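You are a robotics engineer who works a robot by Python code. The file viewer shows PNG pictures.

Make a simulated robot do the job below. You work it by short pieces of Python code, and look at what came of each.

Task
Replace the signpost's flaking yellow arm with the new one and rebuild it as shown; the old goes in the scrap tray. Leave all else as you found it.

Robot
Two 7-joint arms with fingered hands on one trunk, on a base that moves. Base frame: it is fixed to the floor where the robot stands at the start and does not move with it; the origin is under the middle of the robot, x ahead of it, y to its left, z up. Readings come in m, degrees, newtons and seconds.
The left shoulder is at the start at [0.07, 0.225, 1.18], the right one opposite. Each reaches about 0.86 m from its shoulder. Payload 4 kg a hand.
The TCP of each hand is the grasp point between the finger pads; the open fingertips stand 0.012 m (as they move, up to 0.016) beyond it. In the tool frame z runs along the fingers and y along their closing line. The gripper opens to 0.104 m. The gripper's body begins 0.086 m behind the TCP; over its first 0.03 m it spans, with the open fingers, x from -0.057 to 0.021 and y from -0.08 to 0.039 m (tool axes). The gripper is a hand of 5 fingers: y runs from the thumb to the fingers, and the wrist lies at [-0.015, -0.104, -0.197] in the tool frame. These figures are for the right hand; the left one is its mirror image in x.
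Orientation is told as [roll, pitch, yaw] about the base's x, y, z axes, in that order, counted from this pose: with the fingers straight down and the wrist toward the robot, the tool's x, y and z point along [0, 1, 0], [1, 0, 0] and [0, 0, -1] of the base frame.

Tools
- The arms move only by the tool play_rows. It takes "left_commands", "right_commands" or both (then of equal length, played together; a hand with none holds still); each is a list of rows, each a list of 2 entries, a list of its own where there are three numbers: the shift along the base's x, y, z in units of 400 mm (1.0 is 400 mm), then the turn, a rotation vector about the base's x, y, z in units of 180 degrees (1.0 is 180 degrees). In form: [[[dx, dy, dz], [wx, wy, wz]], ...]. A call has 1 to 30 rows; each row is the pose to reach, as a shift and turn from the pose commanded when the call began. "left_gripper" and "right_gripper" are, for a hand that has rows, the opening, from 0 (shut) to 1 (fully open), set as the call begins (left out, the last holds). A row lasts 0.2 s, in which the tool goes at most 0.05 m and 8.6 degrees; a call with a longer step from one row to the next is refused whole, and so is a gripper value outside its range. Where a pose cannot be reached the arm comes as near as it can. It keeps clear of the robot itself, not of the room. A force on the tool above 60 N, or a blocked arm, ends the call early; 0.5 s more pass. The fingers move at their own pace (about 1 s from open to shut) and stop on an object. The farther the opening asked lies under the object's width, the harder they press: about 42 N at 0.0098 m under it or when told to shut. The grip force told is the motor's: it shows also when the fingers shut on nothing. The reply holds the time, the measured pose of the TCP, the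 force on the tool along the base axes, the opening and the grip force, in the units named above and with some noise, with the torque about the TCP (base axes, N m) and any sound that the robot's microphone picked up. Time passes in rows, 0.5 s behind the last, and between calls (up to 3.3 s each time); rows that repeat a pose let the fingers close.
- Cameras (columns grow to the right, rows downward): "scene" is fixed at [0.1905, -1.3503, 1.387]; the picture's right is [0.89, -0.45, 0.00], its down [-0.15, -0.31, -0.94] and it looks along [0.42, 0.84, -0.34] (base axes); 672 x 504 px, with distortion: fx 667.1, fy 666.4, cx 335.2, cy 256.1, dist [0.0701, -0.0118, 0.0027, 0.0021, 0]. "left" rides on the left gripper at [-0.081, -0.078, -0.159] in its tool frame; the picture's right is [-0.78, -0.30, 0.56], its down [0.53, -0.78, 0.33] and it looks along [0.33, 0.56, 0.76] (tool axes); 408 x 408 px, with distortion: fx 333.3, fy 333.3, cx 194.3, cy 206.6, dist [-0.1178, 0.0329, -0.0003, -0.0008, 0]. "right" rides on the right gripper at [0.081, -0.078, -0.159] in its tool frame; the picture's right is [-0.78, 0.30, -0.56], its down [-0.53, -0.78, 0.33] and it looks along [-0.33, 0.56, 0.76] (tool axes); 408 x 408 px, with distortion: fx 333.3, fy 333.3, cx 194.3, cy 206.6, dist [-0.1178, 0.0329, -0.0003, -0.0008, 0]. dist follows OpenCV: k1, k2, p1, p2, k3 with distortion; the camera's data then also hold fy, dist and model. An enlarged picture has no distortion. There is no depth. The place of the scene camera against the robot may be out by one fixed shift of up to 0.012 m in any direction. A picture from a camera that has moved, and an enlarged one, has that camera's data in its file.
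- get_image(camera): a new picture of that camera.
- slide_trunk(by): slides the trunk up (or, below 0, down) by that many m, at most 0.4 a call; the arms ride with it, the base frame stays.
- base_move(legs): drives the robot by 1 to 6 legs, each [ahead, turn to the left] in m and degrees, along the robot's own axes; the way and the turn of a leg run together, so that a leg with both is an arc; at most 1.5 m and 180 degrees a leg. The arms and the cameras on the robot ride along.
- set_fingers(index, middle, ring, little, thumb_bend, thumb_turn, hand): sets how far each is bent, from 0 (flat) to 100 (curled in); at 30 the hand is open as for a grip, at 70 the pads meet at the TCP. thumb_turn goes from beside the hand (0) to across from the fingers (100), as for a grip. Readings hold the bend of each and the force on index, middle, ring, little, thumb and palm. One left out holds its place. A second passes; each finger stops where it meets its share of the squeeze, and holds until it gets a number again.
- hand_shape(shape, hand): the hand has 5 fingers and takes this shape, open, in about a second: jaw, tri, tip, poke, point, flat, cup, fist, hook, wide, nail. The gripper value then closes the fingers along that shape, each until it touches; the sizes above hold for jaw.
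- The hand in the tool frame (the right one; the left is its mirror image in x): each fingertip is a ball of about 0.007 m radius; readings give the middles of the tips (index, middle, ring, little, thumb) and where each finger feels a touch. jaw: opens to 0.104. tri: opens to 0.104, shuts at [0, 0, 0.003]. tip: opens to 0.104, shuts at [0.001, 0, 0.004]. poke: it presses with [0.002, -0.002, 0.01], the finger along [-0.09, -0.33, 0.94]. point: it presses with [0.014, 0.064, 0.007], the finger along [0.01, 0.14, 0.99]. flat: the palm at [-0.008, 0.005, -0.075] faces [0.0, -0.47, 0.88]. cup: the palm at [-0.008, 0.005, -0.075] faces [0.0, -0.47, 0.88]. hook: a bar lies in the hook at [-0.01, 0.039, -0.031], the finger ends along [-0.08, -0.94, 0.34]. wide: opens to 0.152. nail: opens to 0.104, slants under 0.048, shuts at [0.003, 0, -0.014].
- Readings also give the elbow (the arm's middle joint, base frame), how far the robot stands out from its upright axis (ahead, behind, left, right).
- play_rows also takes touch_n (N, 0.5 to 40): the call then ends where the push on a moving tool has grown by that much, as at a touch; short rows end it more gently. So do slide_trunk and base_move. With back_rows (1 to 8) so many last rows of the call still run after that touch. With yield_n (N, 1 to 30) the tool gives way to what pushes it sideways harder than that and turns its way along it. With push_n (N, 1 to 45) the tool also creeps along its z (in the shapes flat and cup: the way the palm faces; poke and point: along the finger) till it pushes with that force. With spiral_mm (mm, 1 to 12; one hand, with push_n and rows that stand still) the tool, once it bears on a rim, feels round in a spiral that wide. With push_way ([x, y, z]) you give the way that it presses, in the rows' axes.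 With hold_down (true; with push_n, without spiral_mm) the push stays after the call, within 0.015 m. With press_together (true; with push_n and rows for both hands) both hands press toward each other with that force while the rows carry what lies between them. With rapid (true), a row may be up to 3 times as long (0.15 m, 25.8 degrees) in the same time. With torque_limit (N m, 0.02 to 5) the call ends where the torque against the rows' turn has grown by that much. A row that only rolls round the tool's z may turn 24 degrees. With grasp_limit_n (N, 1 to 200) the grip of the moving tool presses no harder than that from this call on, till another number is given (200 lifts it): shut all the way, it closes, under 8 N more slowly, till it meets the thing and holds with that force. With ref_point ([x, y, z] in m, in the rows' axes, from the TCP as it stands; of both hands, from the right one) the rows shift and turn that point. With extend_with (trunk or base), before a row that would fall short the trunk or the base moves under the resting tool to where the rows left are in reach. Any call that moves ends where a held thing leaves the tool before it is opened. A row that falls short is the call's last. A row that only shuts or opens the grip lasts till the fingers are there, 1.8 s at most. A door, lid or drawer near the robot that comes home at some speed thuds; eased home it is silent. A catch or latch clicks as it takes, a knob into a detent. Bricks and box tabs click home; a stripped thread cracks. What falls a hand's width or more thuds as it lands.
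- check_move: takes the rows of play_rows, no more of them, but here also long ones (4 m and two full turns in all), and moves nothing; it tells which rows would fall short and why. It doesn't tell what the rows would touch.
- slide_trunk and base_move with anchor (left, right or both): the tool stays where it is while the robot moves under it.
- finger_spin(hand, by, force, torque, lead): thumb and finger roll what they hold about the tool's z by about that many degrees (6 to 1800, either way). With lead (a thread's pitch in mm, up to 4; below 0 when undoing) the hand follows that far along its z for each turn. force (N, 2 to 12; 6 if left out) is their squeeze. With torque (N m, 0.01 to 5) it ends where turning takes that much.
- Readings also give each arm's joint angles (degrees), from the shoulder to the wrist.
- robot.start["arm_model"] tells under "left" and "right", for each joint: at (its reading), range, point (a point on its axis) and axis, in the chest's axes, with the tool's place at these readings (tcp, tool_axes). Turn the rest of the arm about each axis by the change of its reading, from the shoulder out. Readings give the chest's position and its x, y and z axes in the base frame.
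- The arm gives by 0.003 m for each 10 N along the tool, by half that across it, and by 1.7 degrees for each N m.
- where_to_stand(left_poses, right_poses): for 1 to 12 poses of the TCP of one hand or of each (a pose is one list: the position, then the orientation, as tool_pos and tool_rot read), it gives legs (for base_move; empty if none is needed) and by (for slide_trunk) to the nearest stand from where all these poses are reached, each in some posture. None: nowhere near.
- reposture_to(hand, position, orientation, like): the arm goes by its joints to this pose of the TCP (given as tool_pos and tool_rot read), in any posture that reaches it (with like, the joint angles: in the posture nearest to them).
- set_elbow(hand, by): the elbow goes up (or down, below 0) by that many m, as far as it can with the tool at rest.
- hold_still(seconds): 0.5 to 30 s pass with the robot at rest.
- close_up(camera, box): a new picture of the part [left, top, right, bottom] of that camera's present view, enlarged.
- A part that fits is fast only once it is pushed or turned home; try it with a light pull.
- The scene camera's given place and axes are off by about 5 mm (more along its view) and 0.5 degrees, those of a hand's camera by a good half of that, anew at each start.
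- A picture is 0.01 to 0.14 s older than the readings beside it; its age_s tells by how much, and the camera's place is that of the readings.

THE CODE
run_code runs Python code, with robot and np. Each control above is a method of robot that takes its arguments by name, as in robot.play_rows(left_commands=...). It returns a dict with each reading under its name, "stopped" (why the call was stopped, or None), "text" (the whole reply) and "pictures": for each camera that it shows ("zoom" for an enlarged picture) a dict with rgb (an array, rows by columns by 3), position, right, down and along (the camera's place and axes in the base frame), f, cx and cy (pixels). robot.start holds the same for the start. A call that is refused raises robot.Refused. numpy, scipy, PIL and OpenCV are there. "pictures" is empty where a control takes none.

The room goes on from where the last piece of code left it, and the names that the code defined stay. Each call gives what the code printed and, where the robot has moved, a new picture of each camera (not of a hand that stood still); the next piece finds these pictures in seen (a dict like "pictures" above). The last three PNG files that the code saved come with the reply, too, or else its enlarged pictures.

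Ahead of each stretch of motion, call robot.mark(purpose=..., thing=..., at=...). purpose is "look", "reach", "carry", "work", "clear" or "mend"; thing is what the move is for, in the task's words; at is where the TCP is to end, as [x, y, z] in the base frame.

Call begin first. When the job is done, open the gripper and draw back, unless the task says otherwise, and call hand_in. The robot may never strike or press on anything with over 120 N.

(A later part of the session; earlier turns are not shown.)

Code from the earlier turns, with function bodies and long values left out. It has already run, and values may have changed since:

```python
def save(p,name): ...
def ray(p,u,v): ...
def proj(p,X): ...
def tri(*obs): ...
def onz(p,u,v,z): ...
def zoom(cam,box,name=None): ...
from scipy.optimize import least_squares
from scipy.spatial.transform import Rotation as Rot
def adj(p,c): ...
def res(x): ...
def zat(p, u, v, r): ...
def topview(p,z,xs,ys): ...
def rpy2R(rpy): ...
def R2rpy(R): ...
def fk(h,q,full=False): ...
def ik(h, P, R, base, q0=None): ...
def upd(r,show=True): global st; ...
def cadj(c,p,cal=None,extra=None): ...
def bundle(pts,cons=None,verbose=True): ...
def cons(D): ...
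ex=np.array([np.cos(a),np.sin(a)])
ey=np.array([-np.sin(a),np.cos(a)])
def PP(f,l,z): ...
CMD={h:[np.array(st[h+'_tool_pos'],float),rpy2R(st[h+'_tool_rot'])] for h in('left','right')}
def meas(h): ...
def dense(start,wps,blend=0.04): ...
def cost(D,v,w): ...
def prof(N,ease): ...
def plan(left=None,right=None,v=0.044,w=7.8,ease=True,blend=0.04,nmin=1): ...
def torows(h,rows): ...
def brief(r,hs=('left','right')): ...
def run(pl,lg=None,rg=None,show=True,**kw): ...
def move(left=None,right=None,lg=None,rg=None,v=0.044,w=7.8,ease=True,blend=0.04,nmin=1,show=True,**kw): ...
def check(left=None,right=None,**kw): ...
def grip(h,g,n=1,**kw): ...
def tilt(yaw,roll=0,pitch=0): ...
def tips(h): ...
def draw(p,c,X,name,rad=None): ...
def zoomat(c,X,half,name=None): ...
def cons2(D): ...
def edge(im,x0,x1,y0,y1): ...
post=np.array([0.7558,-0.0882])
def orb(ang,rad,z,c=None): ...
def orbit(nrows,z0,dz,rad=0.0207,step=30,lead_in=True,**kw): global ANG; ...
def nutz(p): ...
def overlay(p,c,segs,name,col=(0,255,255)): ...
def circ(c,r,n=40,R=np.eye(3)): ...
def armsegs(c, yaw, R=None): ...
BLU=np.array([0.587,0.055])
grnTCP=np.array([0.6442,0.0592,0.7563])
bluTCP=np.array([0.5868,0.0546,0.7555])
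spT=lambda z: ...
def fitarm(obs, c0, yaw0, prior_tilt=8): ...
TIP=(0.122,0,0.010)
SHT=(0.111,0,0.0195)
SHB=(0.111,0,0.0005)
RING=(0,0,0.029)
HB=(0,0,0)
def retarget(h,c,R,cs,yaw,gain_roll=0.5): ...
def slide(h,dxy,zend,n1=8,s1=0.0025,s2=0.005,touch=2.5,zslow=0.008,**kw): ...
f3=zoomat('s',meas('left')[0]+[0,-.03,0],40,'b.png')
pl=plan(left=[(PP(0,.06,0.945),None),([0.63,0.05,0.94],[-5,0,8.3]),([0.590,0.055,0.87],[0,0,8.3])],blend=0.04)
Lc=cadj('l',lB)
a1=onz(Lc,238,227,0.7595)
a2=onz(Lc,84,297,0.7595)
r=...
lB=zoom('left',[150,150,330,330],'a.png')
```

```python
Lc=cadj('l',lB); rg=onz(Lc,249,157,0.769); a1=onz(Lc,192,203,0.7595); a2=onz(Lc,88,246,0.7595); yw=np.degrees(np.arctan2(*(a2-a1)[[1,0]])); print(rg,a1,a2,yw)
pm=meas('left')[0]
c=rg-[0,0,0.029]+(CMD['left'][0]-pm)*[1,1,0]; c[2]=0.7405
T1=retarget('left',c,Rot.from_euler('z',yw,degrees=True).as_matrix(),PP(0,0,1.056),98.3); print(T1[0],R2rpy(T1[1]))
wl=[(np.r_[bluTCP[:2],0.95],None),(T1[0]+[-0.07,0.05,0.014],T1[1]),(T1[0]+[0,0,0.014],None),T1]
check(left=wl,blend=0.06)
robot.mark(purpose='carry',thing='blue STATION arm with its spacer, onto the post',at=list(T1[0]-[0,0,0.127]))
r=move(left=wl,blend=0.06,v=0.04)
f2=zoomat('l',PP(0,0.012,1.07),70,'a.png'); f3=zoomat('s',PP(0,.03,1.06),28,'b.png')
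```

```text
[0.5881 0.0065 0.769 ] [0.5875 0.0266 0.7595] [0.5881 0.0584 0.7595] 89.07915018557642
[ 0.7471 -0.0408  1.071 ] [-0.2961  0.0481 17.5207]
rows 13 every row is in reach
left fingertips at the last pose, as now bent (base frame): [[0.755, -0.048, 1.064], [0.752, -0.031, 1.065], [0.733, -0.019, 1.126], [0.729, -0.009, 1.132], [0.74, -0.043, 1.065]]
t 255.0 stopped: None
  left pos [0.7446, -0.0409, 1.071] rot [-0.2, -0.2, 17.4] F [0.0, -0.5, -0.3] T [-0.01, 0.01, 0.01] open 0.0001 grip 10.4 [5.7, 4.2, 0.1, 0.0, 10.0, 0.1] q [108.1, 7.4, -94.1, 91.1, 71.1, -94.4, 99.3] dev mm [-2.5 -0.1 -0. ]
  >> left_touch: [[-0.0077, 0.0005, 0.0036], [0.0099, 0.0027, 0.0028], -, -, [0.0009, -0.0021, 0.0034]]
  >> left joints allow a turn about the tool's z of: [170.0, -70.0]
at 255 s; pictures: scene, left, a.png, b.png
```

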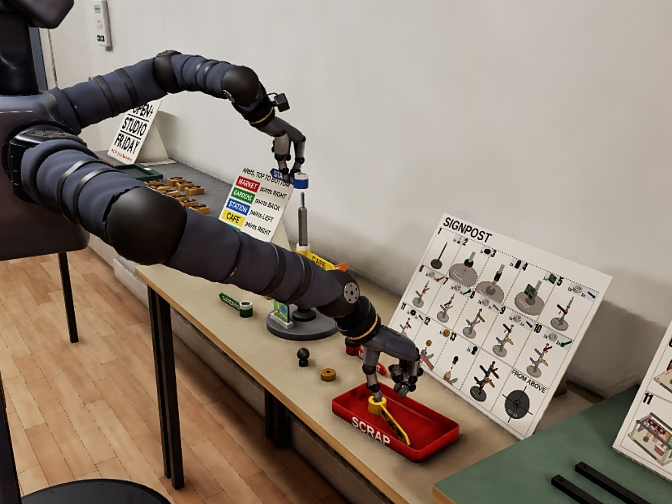

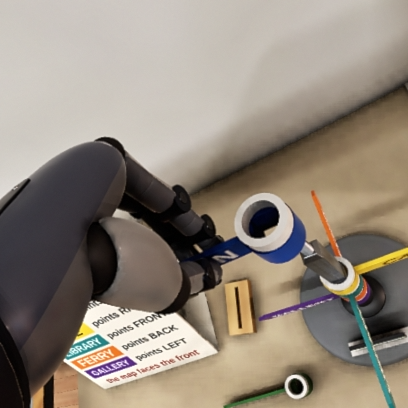

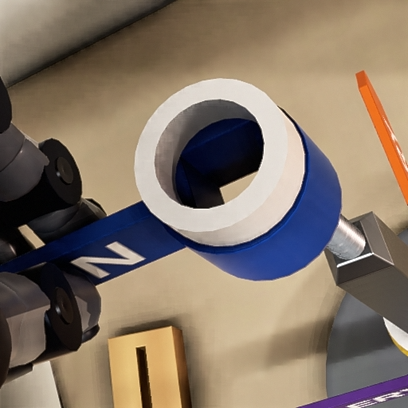

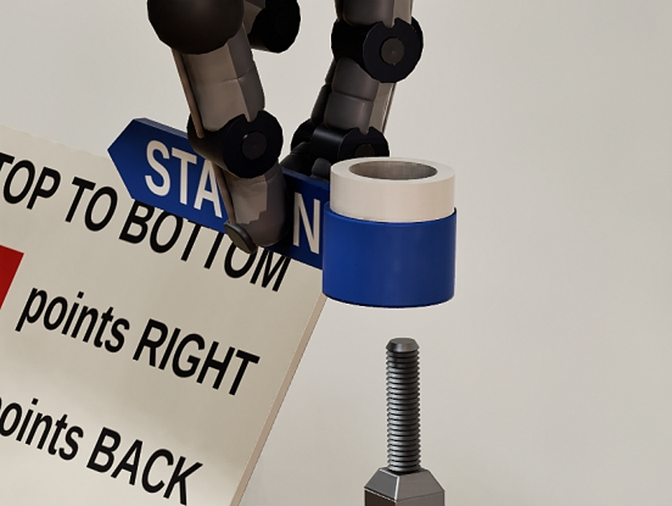

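```python
def ptline(c,p,u,v,z): return onz(cadj(c,p),u,v,z)
c,R=fitarm([('l',f2,RING,213,155),('s',f3,RING,393,170),('s',f3,HB,388,294),('s',f3,(0,0,.02),391,207),('s',f3,(.122,.002,.01),108,152),('s',f3,(.111,.002,.0195),133,119),('s',f3,(.111,.002,.0005),133,199),('l',f2,(.0225,.002,.0195),143,205),('l',f2,(.0225,.002,0.0005),173,252)][:7],PP(0,0,1.056),98.3)
sg=armsegs(c,0,R)+[circ(c+R@RING,.014,R=R),circ(PP(0,0,1.0455),.003),circ(PP(0,0,1.0137),.004)]
overlay(f2,'l',sg,'a.png'); overlay(f3,'s',sg,'b.png')
```

```text
hub [ 0.753  -0.0857  1.0564] roll,droop,yaw [ 4.  -1.  99.7] resid mm [0.9 0.4 0.4 0.4 0.3 0.6 0.6]
at 255 s; pictures: a.png, b.png
```

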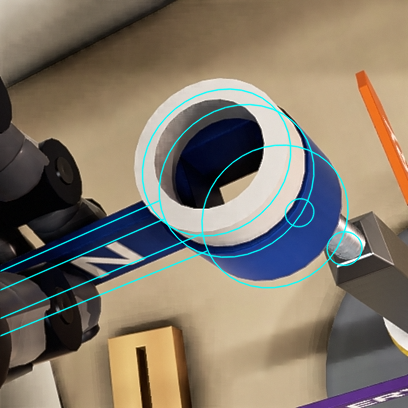

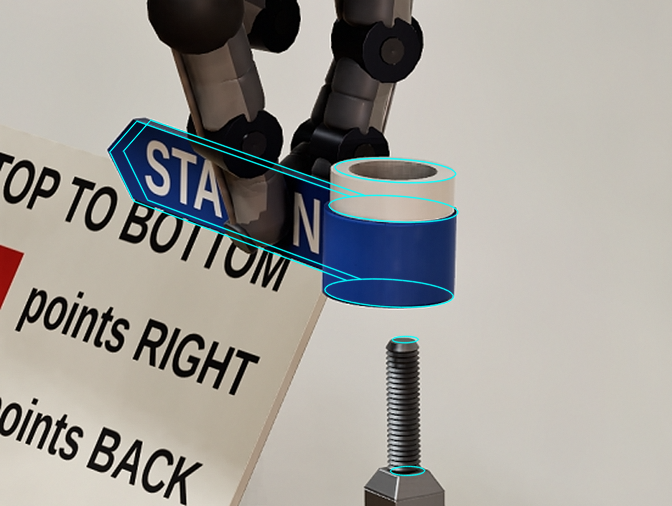

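```python
cA=c.copy(); cA[:2]=post+[-0.002,0.0032]
T1=retarget('left',cA,R,PP(0,0,1.051),98.3,gain_roll=0.75); print(T1[0],R2rpy(T1[1]))
r=move(left=[T1,(T1[0]+[0,0,-0.033],None)],v=0.005,w=2,touch_n=2,blend=0.002)
f2=zoomat('l',PP(0,0.008,1.038),60,'a.png'); f3=zoomat('s',PP(0,.035,1.025),26,'b.png')
```

```text
[ 0.7494 -0.0436  1.0646] [-2.0049 -2.7308 16.1889]
t 257.5 stopped: None
  left pos [0.7496, -0.0436, 1.0287] rot [-1.6, -2.8, 16.1] F [1.0, 0.1, -0.3] T [0.01, 0.02, 0.02] open 0.0001 grip 10.0 [5.7, 4.1, 0.1, 0.0, 10.0, 0.0] q [104.2, 7.9, -97.0, 94.6, 64.5, -91.2, 103.5] dev mm [ 0.2  0.  -2.9]
  >> left_touch: [[-0.0081, 0.0, 0.0044], [0.01, 0.0031, 0.0026], -, -, [-0.0003, -0.002, 0.003]]
  >> left joints allow a turn about the tool's z of: [180.0, -90.0]
at 258 s; pictures: scene, left, a.png, b.png
```

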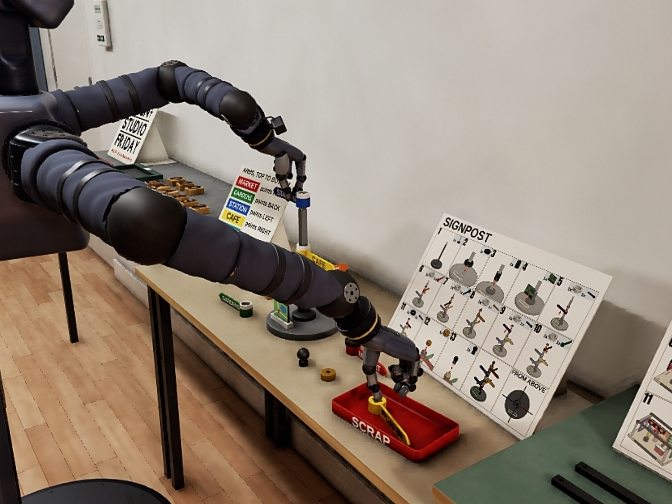

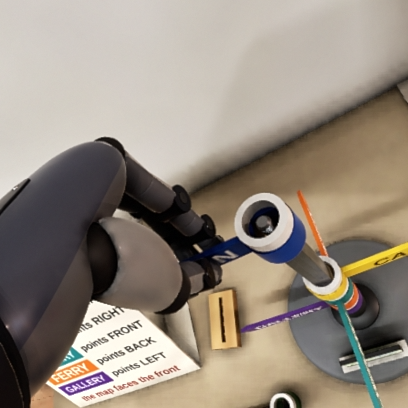

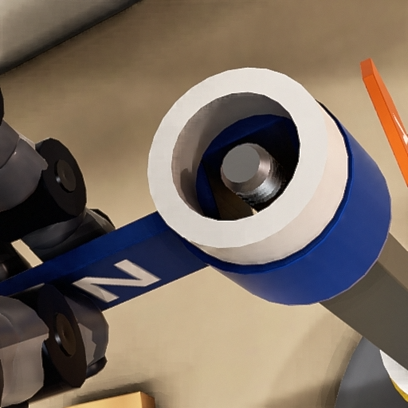

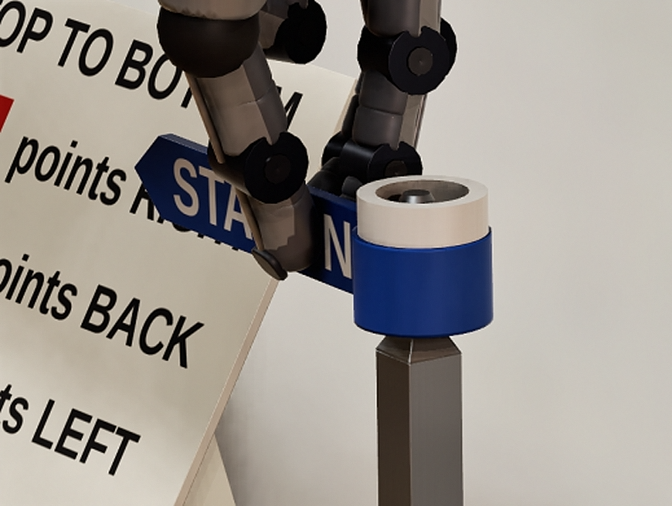

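```python
Lc=cadj('l',f2); print((onz(Lc,237,158,1.0457)-onz(Lc,240,163,1.0452))*1000)
r=slide('left',np.array([-0.0010,0.0]),0.940,touch=2.0)
f2=zoomat('l',PP(0,0.01,meas('left')[0][2]),70,'a.png'); f3=zoomat('s',PP(0,.02,0.96),40,'b.png')
```

```text
[0.6939 0.1667 0.5   ]
t 259.8 stopped: stopped in row 9 (left hand): the force on the tool changed by as much as was asked; the commanded pose now lies on the row's line, as far along as the tool got
  left pos [0.7489, -0.0448, 1.0165] rot [-1.7, -2.7, 16.0] F [0.6, -2.9, 0.7] T [0.03, 0.0, -0.01] open 0.0001 grip 10.1 [5.7, 4.3, 0.0, 0.0, 10.0, 0.0] q [103.2, 7.9, -98.6, 95.4, 63.2, -90.1, 105.0] dev mm [0. 0. 0.]
  >> left_touch: [[-0.0082, 0.001, 0.0035], [0.0096, 0.0026, 0.0028], -, -, [-0.0015, -0.0014, 0.0029]]
  >> left joints allow a turn about the tool's z of: [190.0, -90.0]
  >> stopped in row 9 (left hand): the force on the tool changed by as much as was asked; the commanded pose now lies on the row's line, as far along as the tool got
at 260 s; pictures: scene, left, a.png, b.png
```

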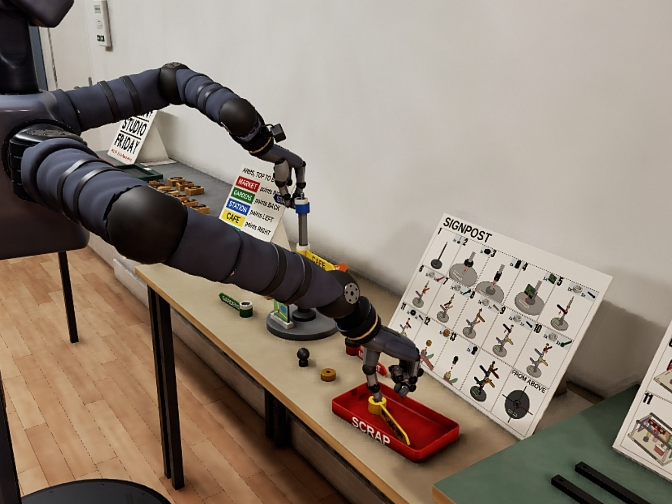

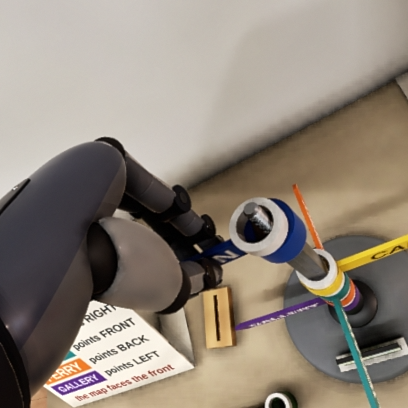

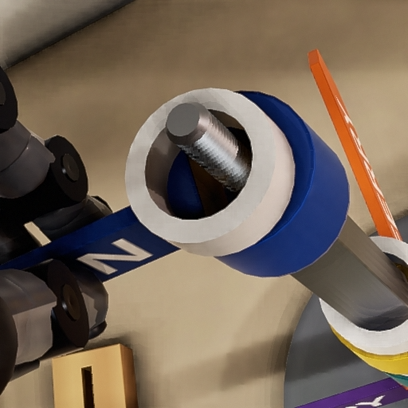

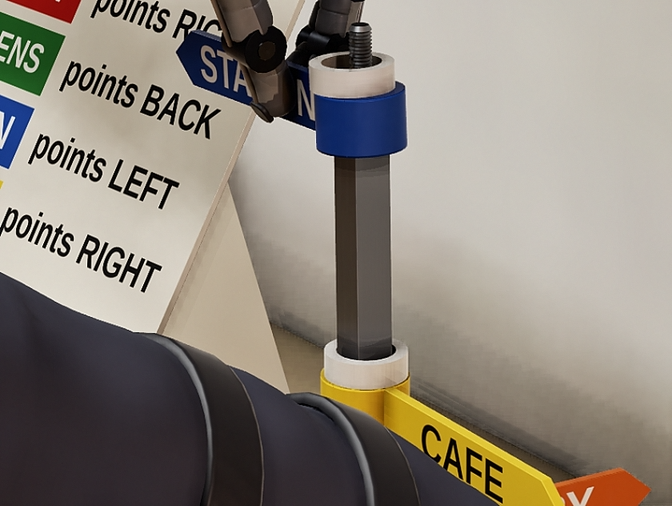

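```python
r=upd(robot.hold_still(seconds=0.5),False); brief(r,('left',))
f3=zoomat('s',PP(0,.035,1.02),26,'b.png'); f4=zoomat('s',PP(0,.0,1.018),14)
vl=[[PP(0,0,0.98)+d*np.array([0.8948,-0.4465,0]),PP(0,0,1.05)+d*np.array([0.8948,-0.4465,0])] for d in(-.0155,0,.0155)]
overlay(f4,'s',vl,'a.png',(255,0,255)); f2=zoomat('l',PP(0,0.005,1.025),50,'c.png')
```

```text
t 260.3 stopped: None
  left pos [0.749, -0.0447, 1.0164] rot [-1.7, -2.7, 16.0] F [0.8, -2.8, 0.4] T [-0.05, 0.02, -0.04] open 0.0001 grip 9.9 [5.8, 4.3, 0.0, 0.0, 10.0, 0.1] q [103.1, 7.9, -98.6, 95.4, 63.2, -90.1, 105.1] dev mm [ 0.1  0.1 -0.1]
  >> left_mean force: [0.38, -2.68, -0.35]
  >> left_touch: [[-0.0074, 0.0015, 0.0038], [0.0108, 0.0027, 0.0026], -, -, [-0.0011, -0.0022, 0.003]]
  >> right_mean force: [0.03, 0.4, -0.11]
at 260 s; pictures: scene, b.png, a.png, c.png
```

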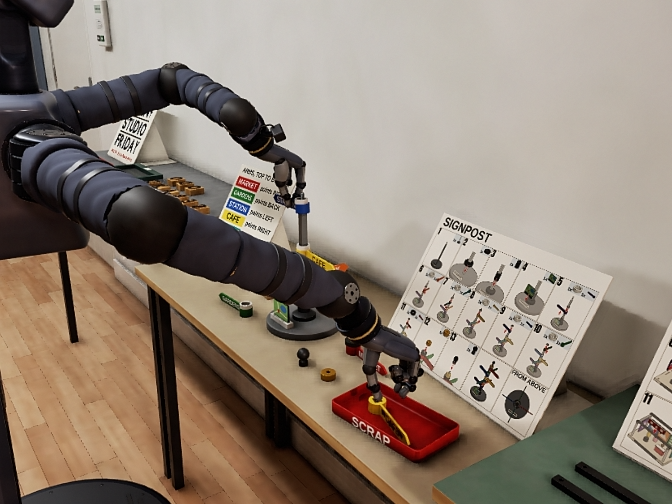

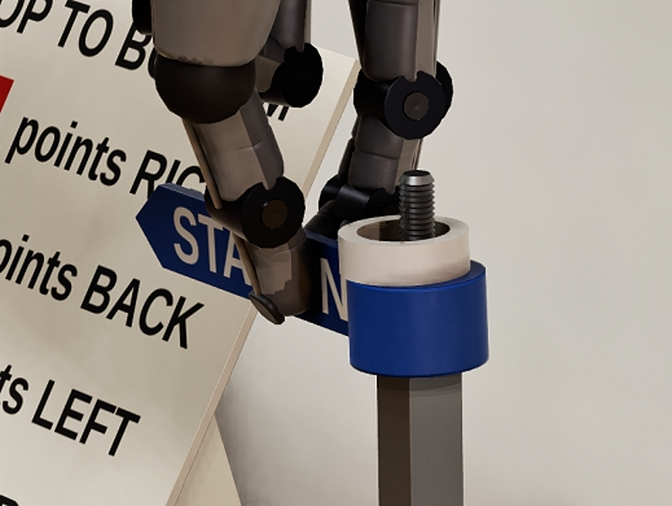

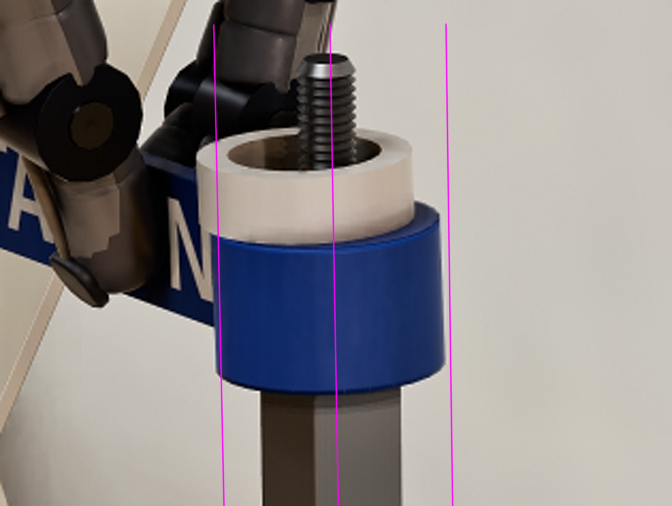

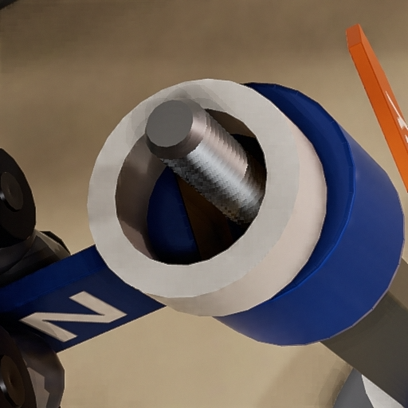

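```python
CMD['left'][0]=np.array([0.7486,-0.0438,1.0170])
r=slide('left',np.array([0.0002,-0.0011]),0.992,n1=20,s1=0.002,touch=3.0)
f4=zoomat('s',PP(0,.0,1.005),18,'a.png'); f2=zoomat('l',PP(0,0.005,1.0),60,'c.png')
```

```text
t 263.4 stopped: stopped in row 13 (left hand): the force on the tool changed by as much as was asked; the commanded pose now lies on the row's line, as far along as the tool got
  left pos [0.7497, -0.0451, 0.9957] rot [-1.7, -2.9, 16.1] F [-0.9, -2.4, 1.4] T [0.01, -0.02, 0.01] open 0.0001 grip 10.6 [6.3, 4.0, 0.0, 0.0, 11.0, 0.1] q [101.2, 7.6, -99.7, 95.4, 61.2, -89.4, 106.1] dev mm [0. 0. 0.]
  >> left_touch: [[-0.0073, 0.0007, 0.0052], [0.0091, 0.0047, 0.0038], -, -, [-0.0013, -0.0025, 0.0027]]
  >> left joints allow a turn about the tool's z of: [190.0, -90.0]
  >> stopped in row 13 (left hand): the force on the tool changed by as much as was asked; the commanded pose now lies on the row's line, as far along as the tool got
at 263 s; pictures: scene, left, a.png, c.png
```

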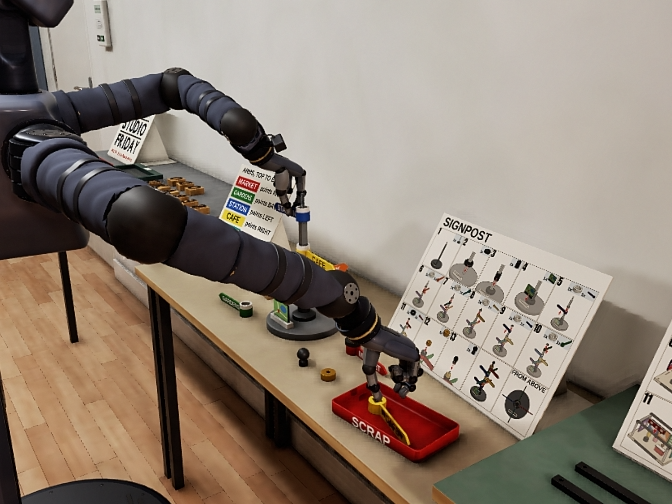

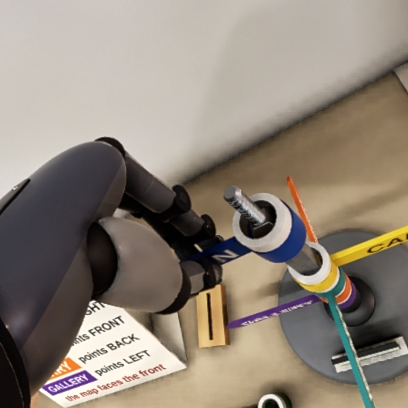

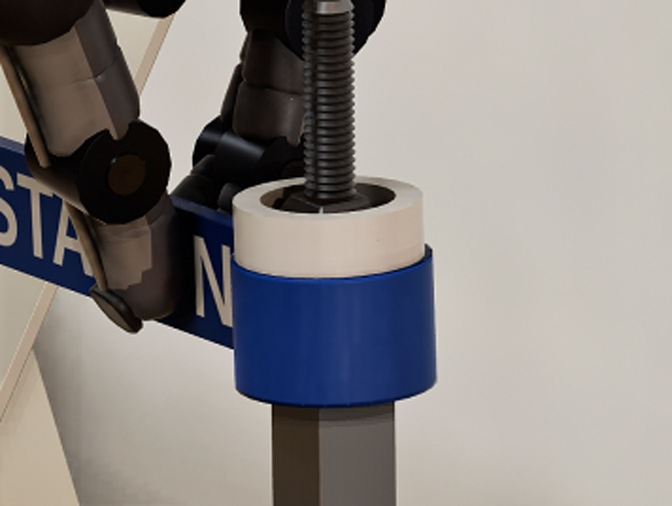

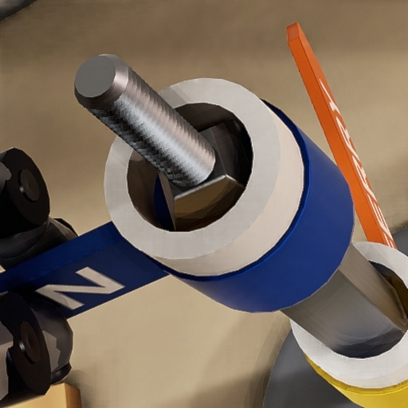

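```python
def about(h,c,rv,d=(0,0,0)):
    dR=Rot.from_rotvec(np.radians(rv)).as_matrix(); c=np.array(c)
    return (c+dR@(CMD[h][0]-c)+np.array(d),dR@CMD[h][1])
T=about('left',PP(0,0,0.992),1.5*np.r_[ex,0],(-0.0002,-0.0012,0))
r=run({'left':[T,T,T]})
f4=zoomat('s',PP(0,.0,1.005),18)
vl=[[PP(0,0,0.97)+d*np.array([0.8948,-0.4465,0]),PP(0,0,1.04)+d*np.array([0.8948,-0.4465,0])] for d in(-.0158,-.0007,.0144)]
overlay(f4,'s',vl,'a.png',(255,0,255))
```

```text
t 264.0 stopped: None
  left pos [0.7483, -0.0447, 0.9975] rot [-0.4, -3.2, 15.9] F [0.5, 0.0, 0.3] T [0.02, 0.0, -0.03] open 0.0001 grip 10.0 [6.4, 4.1, 0.1, 0.0, 10.5, 0.0] q [101.5, 6.6, -99.8, 94.7, 61.6, -90.3, 105.6] dev mm [-1.2  1.7  0.7]
  >> left_mean force: [0.5, 0.48, -0.14]
  >> left_touch: [[-0.0084, 0.0008, 0.0038], [0.009, 0.0034, 0.0041], -, -, [0.0003, -0.0023, 0.0028]]
  >> right_mean force: [0.2, 0.55, 0.07]
  >> left joints allow a turn about the tool's z of: [190.0, -90.0]
at 264 s; pictures: scene, a.png
```

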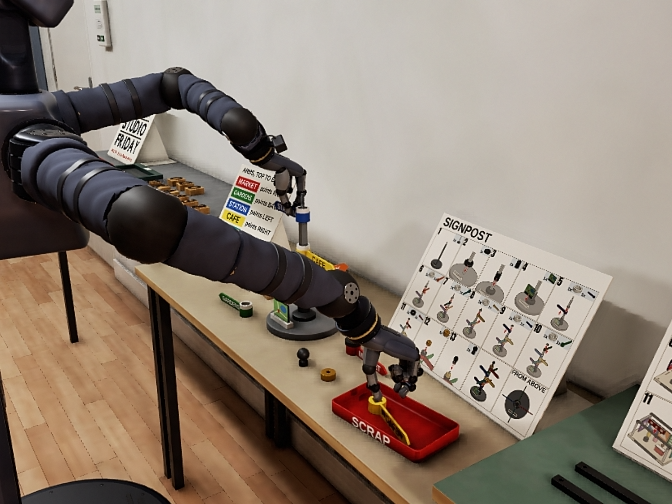

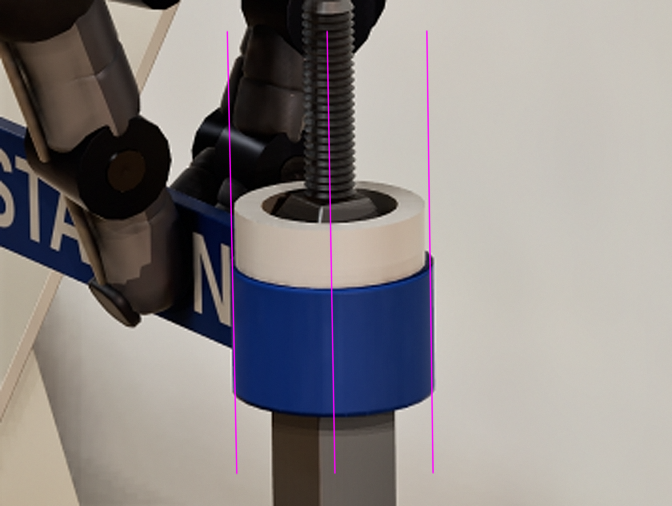

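```python
r=slide('left',np.array([0.0,0.0002]),0.940,n1=2,s1=0.003,s2=0.004,touch=2.5)
f3=zoomat('s',PP(0,.02,0.95),30,'b.png'); f2=zoomat('l',PP(0,0.005,0.95),60,'c.png')
```

```text
t 268.5 stopped: stopped in row 17 (left hand): the force on the tool changed by as much as was asked; the commanded pose now lies on the row's line, as far along as the tool got
  left pos [0.7484, -0.0447, 0.9408] rot [-0.5, -3.2, 15.9] F [0.0, 0.9, 1.1] T [-0.01, -0.01, -0.01] open 0.0001 grip 10.0 [5.4, 3.8, 0.0, 0.0, 9.4, 0.1] q [95.8, 6.1, -103.3, 94.3, 55.8, -87.7, 108.7] dev mm [0. 0. 0.]
  >> left_touch: [[-0.008, 0.001, 0.0045], [0.0091, 0.0033, 0.0033], -, -, [-0.0012, -0.0019, 0.0032]]
  >> left joints allow a turn about the tool's z of: [190.0, -90.0]
  >> stopped in row 17 (left hand): the force on the tool changed by as much as was asked; the commanded pose now lies on the row's line, as far along as the tool got
at 269 s; pictures: scene, left, b.png, c.png
```

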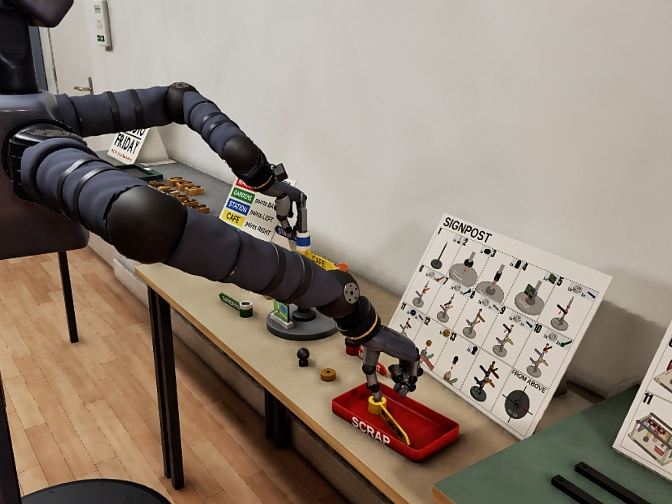

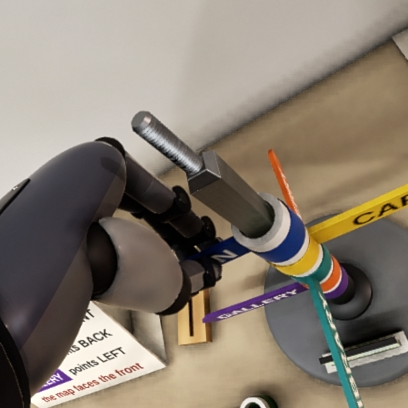

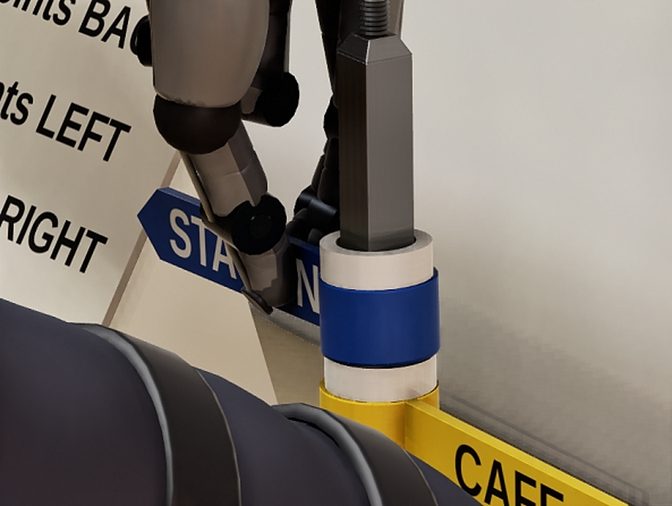

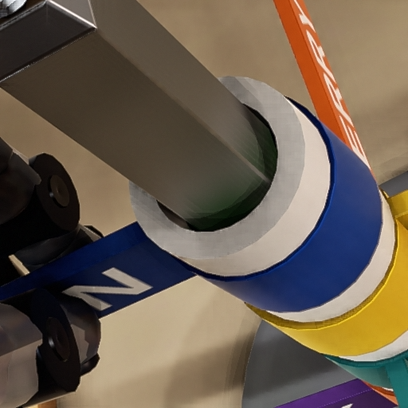

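```python
print('ring top',zat(cadj('s',f3),377,243,0))
robot.mark(purpose='reach',thing='green GARDENS arm',at=list(grnTCP))
p0=CMD['left'][0].copy()
pl=plan(left=[(p0+[0,0.004,0.05],None),([0.66,0.045,0.975],[0,0,8.3]),(np.r_[grnTCP[:2],0.90],None),(grnTCP+[0,0,0.028],None)],blend=0.035); pl['left']=[tuple(CMD['left'])]*2+pl['left']
r=run(pl,lg=0.24)
lB=zoom('left',[150,150,330,330],'a.png')
```

```text
ring top 0.9584
t 272.4 stopped: None
  left pos [0.6432, 0.058, 0.7839] rot [0.1, -0.1, 8.2] F [0.4, 0.1, -0.1] T [0.02, -0.01, 0.0] open 0.0256 grip 0.0 [0.0, 0.0, 0.1, 0.1, 0.0, 0.0] q [80.8, 22.8, -118.6, 116.8, 31.3, -82.2, 119.5] dev mm [-1.  -1.2 -0.4]
  >> left joints allow a turn about the tool's z of: [80.0, -80.0]
at 272 s; pictures: scene, left, a.png
```

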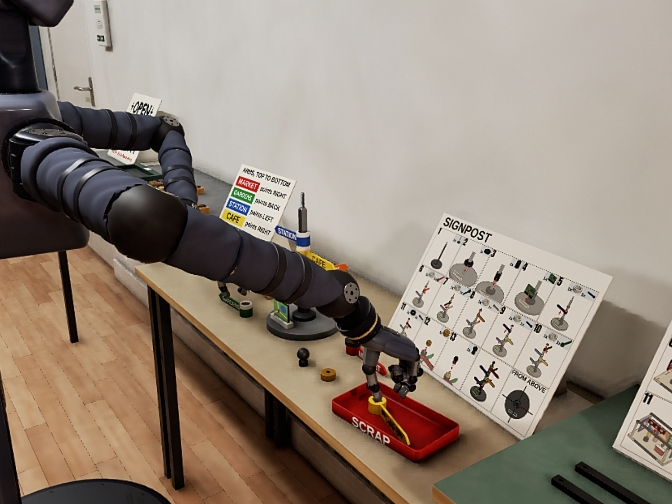

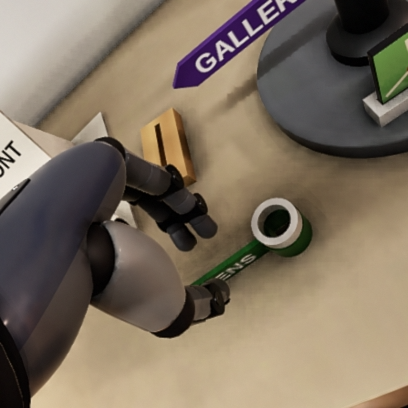

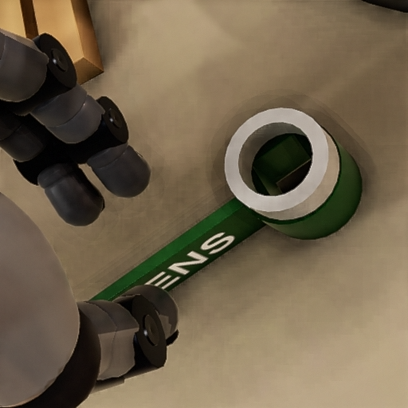

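```python
Lc=cadj('l',lB); a1=onz(Lc,236,202,0.7595); a2=onz(Lc,100,296,0.7595); print(a1,a2,np.degrees(np.arctan2(*(a2-a1)[[1,0]])),onz(Lc,277,159,0.769))
r=move(left=[(grnTCP+[0.001,0,0.0],None)],v=0.012,show=False)
r=grip('left',0,grasp_limit_n=10); print(r['left_fingertips'])
if r['left_finger_force']<7: r=grip('left',None,n=2)
lB=zoom('left',[150,150,330,330],'a.png'); lT=zoom('left',[90,260,200,370],'c.png')
```

```text
[0.6521 0.0323 0.7595] [0.6412 0.0826 0.7595] 102.14252597544863 [0.6547 0.0147 0.769 ]
t 275.1 stopped: None
  left pos [0.6454, 0.0583, 0.757] rot [0.1, -0.1, 8.3] F [0.7, 0.2, -0.4] T [0.0, -0.03, 0.0] open 0.0028 grip 9.8 [2.0, 1.3, 0.0, 0.0, 3.0, 0.1] q [77.5, 22.0, -119.7, 113.2, 28.1, -80.4, 119.8] dev mm [ 0.2 -0.9  0.7]
  >> left_mean force: [-0.07, 0.06, 0.01]
  >> left_touch: [[-0.0079, -0.0008, 0.0034], [0.0101, 0.0012, 0.0032], -, -, [-0.001, -0.0042, 0.0021]]
  >> right_mean force: [0.18, -0.17, 0.01]
  >> left joints allow a turn about the tool's z of: [360.0, -80.0]
[[-0.0086, 0.0038, 0.0036], [0.0087, 0.0067, 0.0032], [0.0247, -0.0069, -0.0555], [0.0363, -0.0089, -0.0622], [0.0004, -0.0119, 0.0031]]
at 275 s; pictures: scene, left, a.png, c.png
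```

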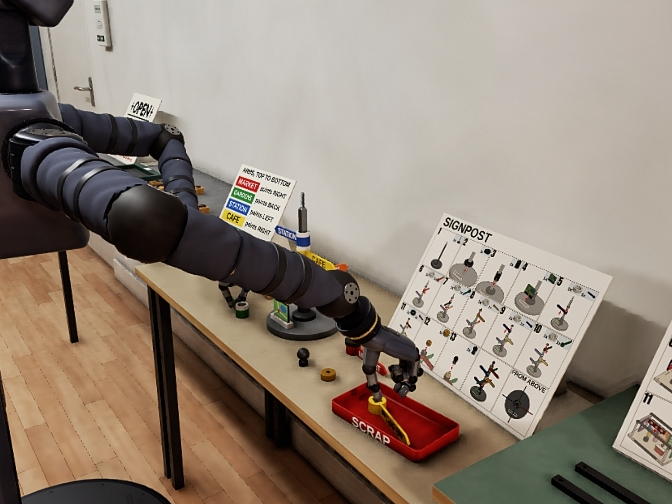

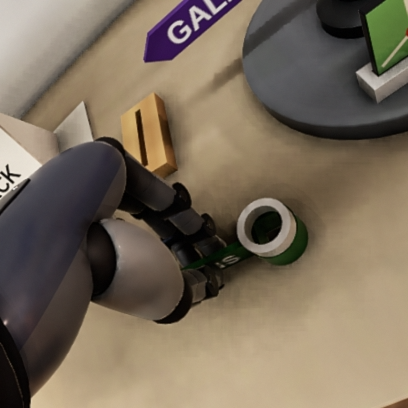

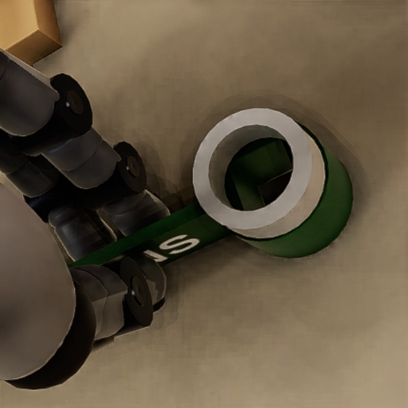

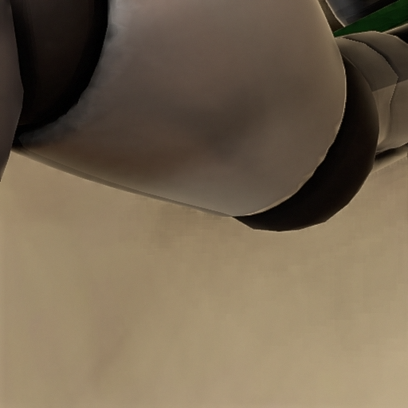

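```python
Lc=cadj('l',lB); rg=onz(Lc,252,160,0.769); a1=onz(Lc,196,207,0.7595); a2=onz(Lc,76,263,0.7595); yw=np.degrees(np.arctan2(*(a2-a1)[[1,0]])); print(rg,a1,a2,yw)
pm=meas('left')[0]
c=rg-[0,0,0.029]+(CMD['left'][0]-pm)*[.5,.5,0]; c[2]=0.7405
T1=retarget('left',c,Rot.from_euler('z',yw,degrees=True).as_matrix(),PP(0,0,1.056),8.3); print(T1[0],R2rpy(T1[1]))
wl=[(np.r_[grnTCP[:2],0.97],None),([0.69,0.035,1.086],[0,0,-15]),(T1[0]+[0,0,0.014],T1[1]),T1]
check(left=wl,blend=0.06)
robot.mark(purpose='carry',thing='green GARDENS arm with its spacer, onto the post',at=list(T1[0]-[0,0,0.098]))
pl=plan(left=wl,blend=0.06,v=0.04); pl['left']=[tuple(CMD['left'])]*2+pl['left']
r=run(pl)
f2=zoomat('l',PP(0.012,0,1.06),80,'a.png'); f3=zoomat('s',PP(0.05,0,1.06),34,'b.png')
```

```text
[0.6467 0.013  0.769 ] [0.6458 0.0331 0.7595] [0.6447 0.0708 0.7595] 91.57890069013526
[ 0.8012 -0.0814  1.0716] [ -0.2979   0.0351 -74.979 ]
rows 19 every row is in reach
left fingertips at the last pose, as now bent (base frame): [[0.794, -0.089, 1.068], [0.812, -0.087, 1.069], [0.824, -0.069, 1.128], [0.834, -0.065, 1.134], [0.799, -0.073, 1.069]]
t 279.8 stopped: None
  left pos [0.801, -0.0823, 1.0721] rot [-0.1, 0.0, -74.8] F [0.2, -0.4, -0.5] T [-0.04, -0.01, 0.0] open 0.0019 grip 9.6 [4.5, 3.5, 0.1, 0.1, 8.0, 0.0] q [95.0, 9.1, -79.8, 63.2, 102.8, -67.3, -21.7] dev mm [-0.2 -0.9  0.5]
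  >> left_touch: [[-0.0083, 0.0, 0.0025], [0.0093, 0.0006, 0.0031], -, -, [0.0004, -0.0033, 0.0037]]
  >> left joints allow a turn about the tool's z of: [40.0, -130.0]
at 280 s; pictures: scene, left, a.png, b.png
```

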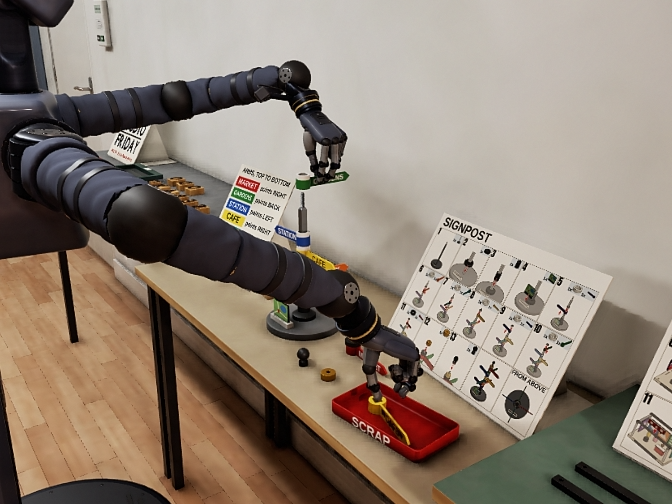

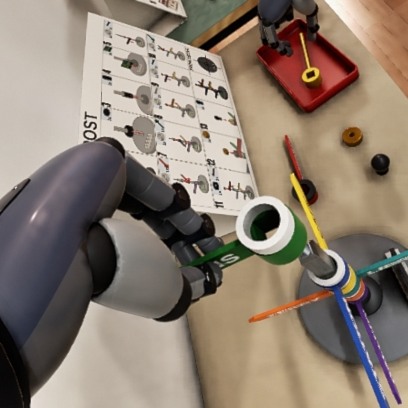

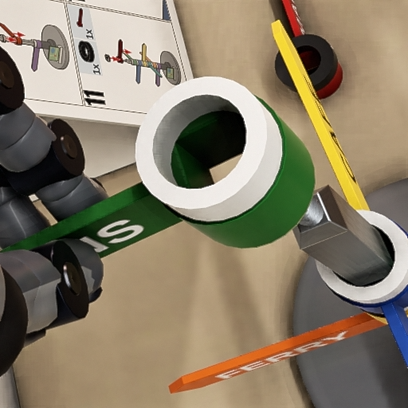

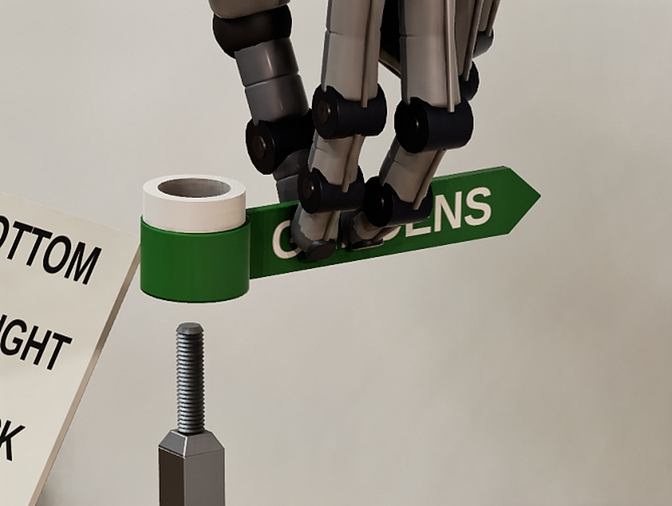

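```python
def fitarm(obs,c0,yaw0,lines=(),prior_tilt=6):
    pre=[(ray(cadj(c,p),u,v),np.array(m,float)) for c,p,m,u,v in obs]
    pl_=[(ray(cadj(c,p),u,v),np.array(m,float)) for c,p,m,u,v in lines]
    hand=[c!='s' for c,*_ in obs]; handl=[c!='s' for c,*_ in lines]
    Rz=Rot.from_euler('z',yaw0,degrees=True).as_matrix()
    def res(x):
        R=Rot.from_rotvec(x[3:6]).as_matrix()@Rz; out=[]
        for ((o,d),m),hh in zip(pre,hand): out+=list(np.cross(x[:3]+R@m-o-hh*x[6:],d)/0.0004)
        for ((o,d),m),hh in zip(pl_,handl):
            n=np.cross(d,R[:,0]); n/=np.linalg.norm(n); out.append((x[:3]+R@m-o-hh*x[6:])@n/0.0003)
        return np.r_[out,x[3:6]/np.radians(prior_tilt),x[6:]/0.001]
    s=least_squares(res,np.r_[c0,np.zeros(6)]); R=Rot.from_rotvec(s.x[3:6]).as_matrix()@Rz
    e=Rot.from_matrix(R).as_euler('xyz',degrees=True)
    print('hub',s.x[:3],'roll,droop,yaw',e.round(1),'camshift',(s.x[6:]*1000).round(1),'cost',round(s.cost,1))
    return s.x[:3],R
c,R=fitarm([('l',f2,RING,202,142),('s',f3,RING,194,187),('s',f3,HB,195,290),('s',f3,TIP,540,195),('s',f3,SHT,506,167),('s',f3,SHB,508,235)],PP(0,0,1.056),8.3,
  lines=[('l',f2,(0,-.002,.0195),143,182),('l',f2,(0,-.002,.0195),10,246),('l',f2,(0,.002,.0005),180,224),('l',f2,(0,.002,.0005),104,258)])
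sg=armsegs(c,0,R)+[circ(c+R@RING,.014,R=R),circ(PP(0,0,1.0455),.003),circ(PP(0,0,1.0137),.004),circ(PP(0,0,.958),.014)]
overlay(f2,'l',sg,'a.png'); overlay(f3,'s',sg,'b.png')
```

```text
hub [ 0.7564 -0.0891  1.0558] roll,droop,yaw [ 1.9 -0.3  9. ] camshift [ 0.7 -0.4  0. ] cost 10.5
at 280 s; pictures: a.png, b.png
```

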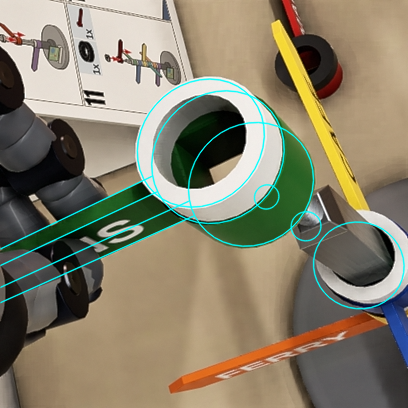

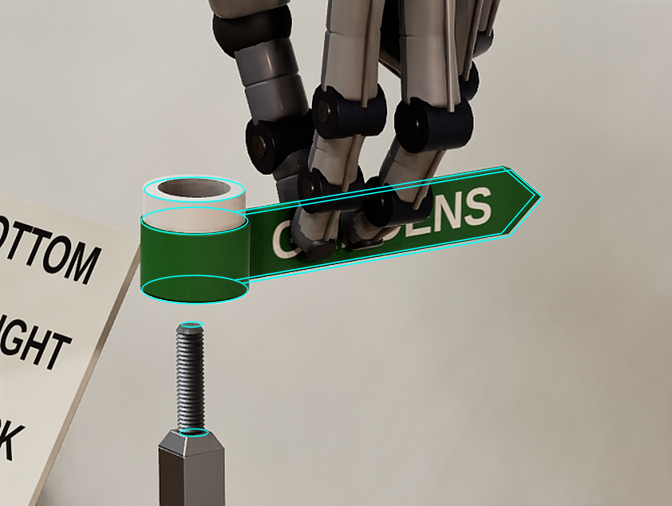

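```python
cA=c.copy(); cA[:2]=post+[0.0014,0.0]
T1=retarget('left',cA,R,PP(0,0,1.051),8.3,gain_roll=0.6); print(T1[0],R2rpy(T1[1]))
r=move(left=[T1,(T1[0]+[0,0,-0.034],None)],v=0.005,w=2,touch_n=2,blend=0.002)
f2=zoomat('l',PP(0.008,0,1.038),60,'a.png'); f3=zoomat('s',PP(0.0,0,1.025),14,'b.png'); f4=zoomat('s',PP(0.05,0,1.03),34,'c.png')
```

```text
[ 0.8    -0.0817  1.0662] [ -1.0482  -1.0181 -75.701 ]
t 282.2 stopped: None
  left pos [0.7999, -0.0833, 1.033] rot [-1.0, -1.0, -75.6] F [0.9, 0.5, -0.5] T [0.0, 0.04, 0.02] open 0.0019 grip 9.6 [4.4, 3.5, 0.0, 0.0, 7.8, 0.0] q [91.2, 10.4, -81.4, 65.2, 102.4, -63.4, -23.1] dev mm [-0.1 -1.6  0.8]
  >> left_touch: [[-0.0081, 0.0, 0.0025], [0.0084, 0.0016, 0.0025], -, -, [0.0001, -0.0041, 0.0035]]
  >> left joints allow a turn about the tool's z of: [40.0, -130.0]
at 282 s; pictures: scene, left, a.png, b.png, c.png
```

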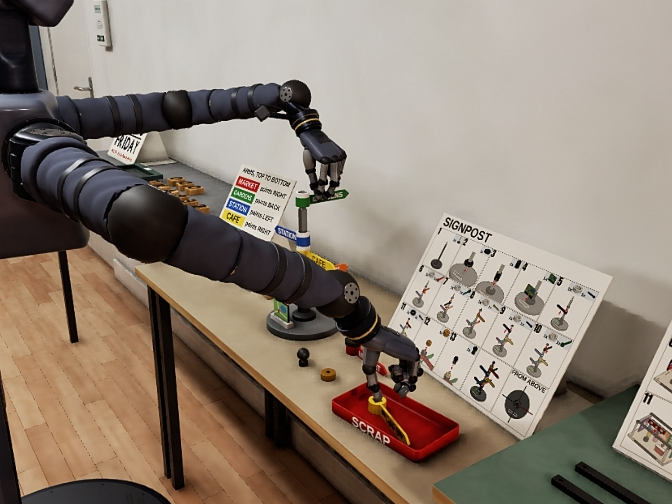

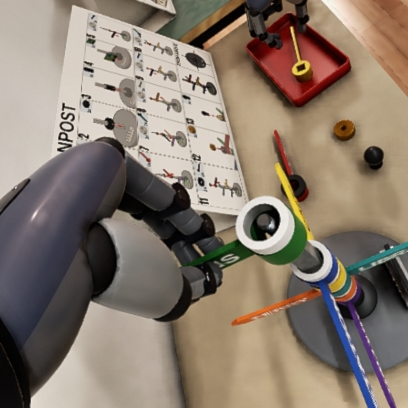

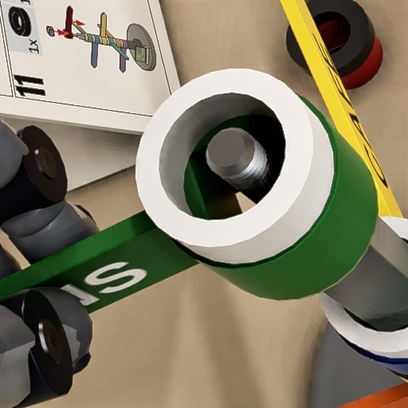

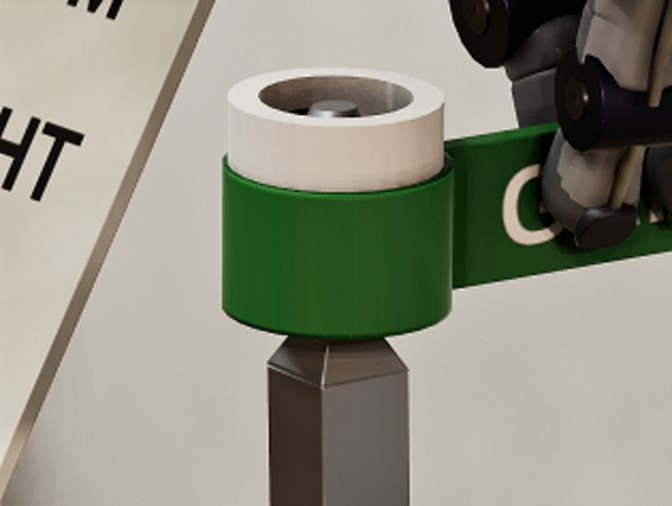

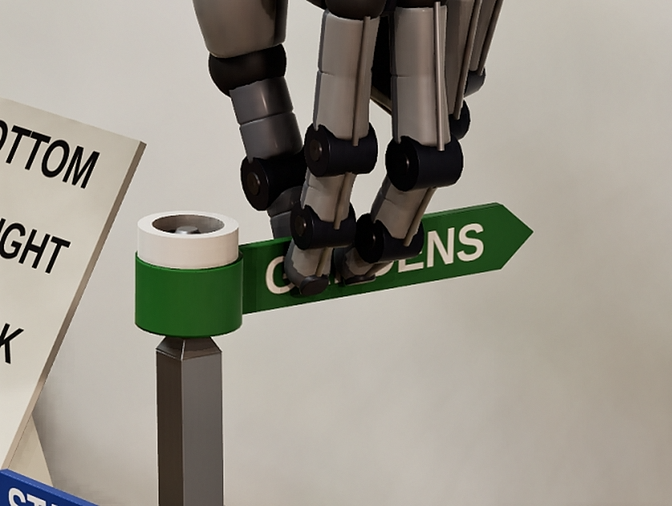

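```python
Lc=cadj('l',f2); d=(onz(Lc,224,157,1.0467)-onz(Lc,228,149,1.0453)); print(d*1000,'along scene right',d@[.8948,-.4465,0]*1000)
```

```text
[0.4141 1.7301 1.4   ] along scene right -0.40199355819326865
at 282 s; pictures: none, as the robot has not moved
```

```python
T=about('left',PP(0,0,1.017),-0.6*np.r_[ey,0],(-0.0006,-0.0013,0))
def slide2(h,T,zend,n1=8,s1=0.002,s2=0.004,touch=2.5,zslow=0.008,**kw):
    p,R=T[0].copy(),T[1]; rows=[(p.copy(),R)]*2; i=0
    while p[2]>zend+1e-6:
        s=s1 if (i<n1 or p[2]-zend<zslow+1e-6) else s2
        p[2]=max(zend,p[2]-s); rows.append((p.copy(),R)); i+=1
    return run({h:rows},touch_n=touch,**kw)
r=slide2('left',T,0.970)
f3=zoomat('s',PP(0.03,0,0.99),30,'b.png'); f2=zoomat('l',PP(0.005,0,meas('left')[0][2]),60,'c.png')
```

```text
t 287.6 stopped: stopped in row 24 (left hand): the force on the tool changed by as much as was asked; the commanded pose now lies on the row's line, as far along as the tool got
  left pos [0.7995, -0.0846, 0.9718] rot [-0.6, -1.3, -75.5] F [0.3, -0.3, 0.3] T [-0.03, -0.01, 0.01] open 0.0013 grip 9.8 [4.6, 3.7, 0.0, 0.0, 8.6, 0.1] q [85.7, 11.0, -83.8, 66.6, 99.3, -57.8, -24.2] dev mm [0. 0. 0.]
  >> left_touch: [[-0.0073, -0.0013, 0.0029], [0.0087, 0.001, 0.0034], -, -, [-0.0001, -0.004, 0.003]]
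  >> left joints allow a turn about the tool's z of: [40.0, -140.0]
  >> stopped in row 24 (left hand): the force on the tool changed by as much as was asked; the commanded pose now lies on the row's line, as far along as the tool got
at 288 s; pictures: scene, left, b.png, c.png
```

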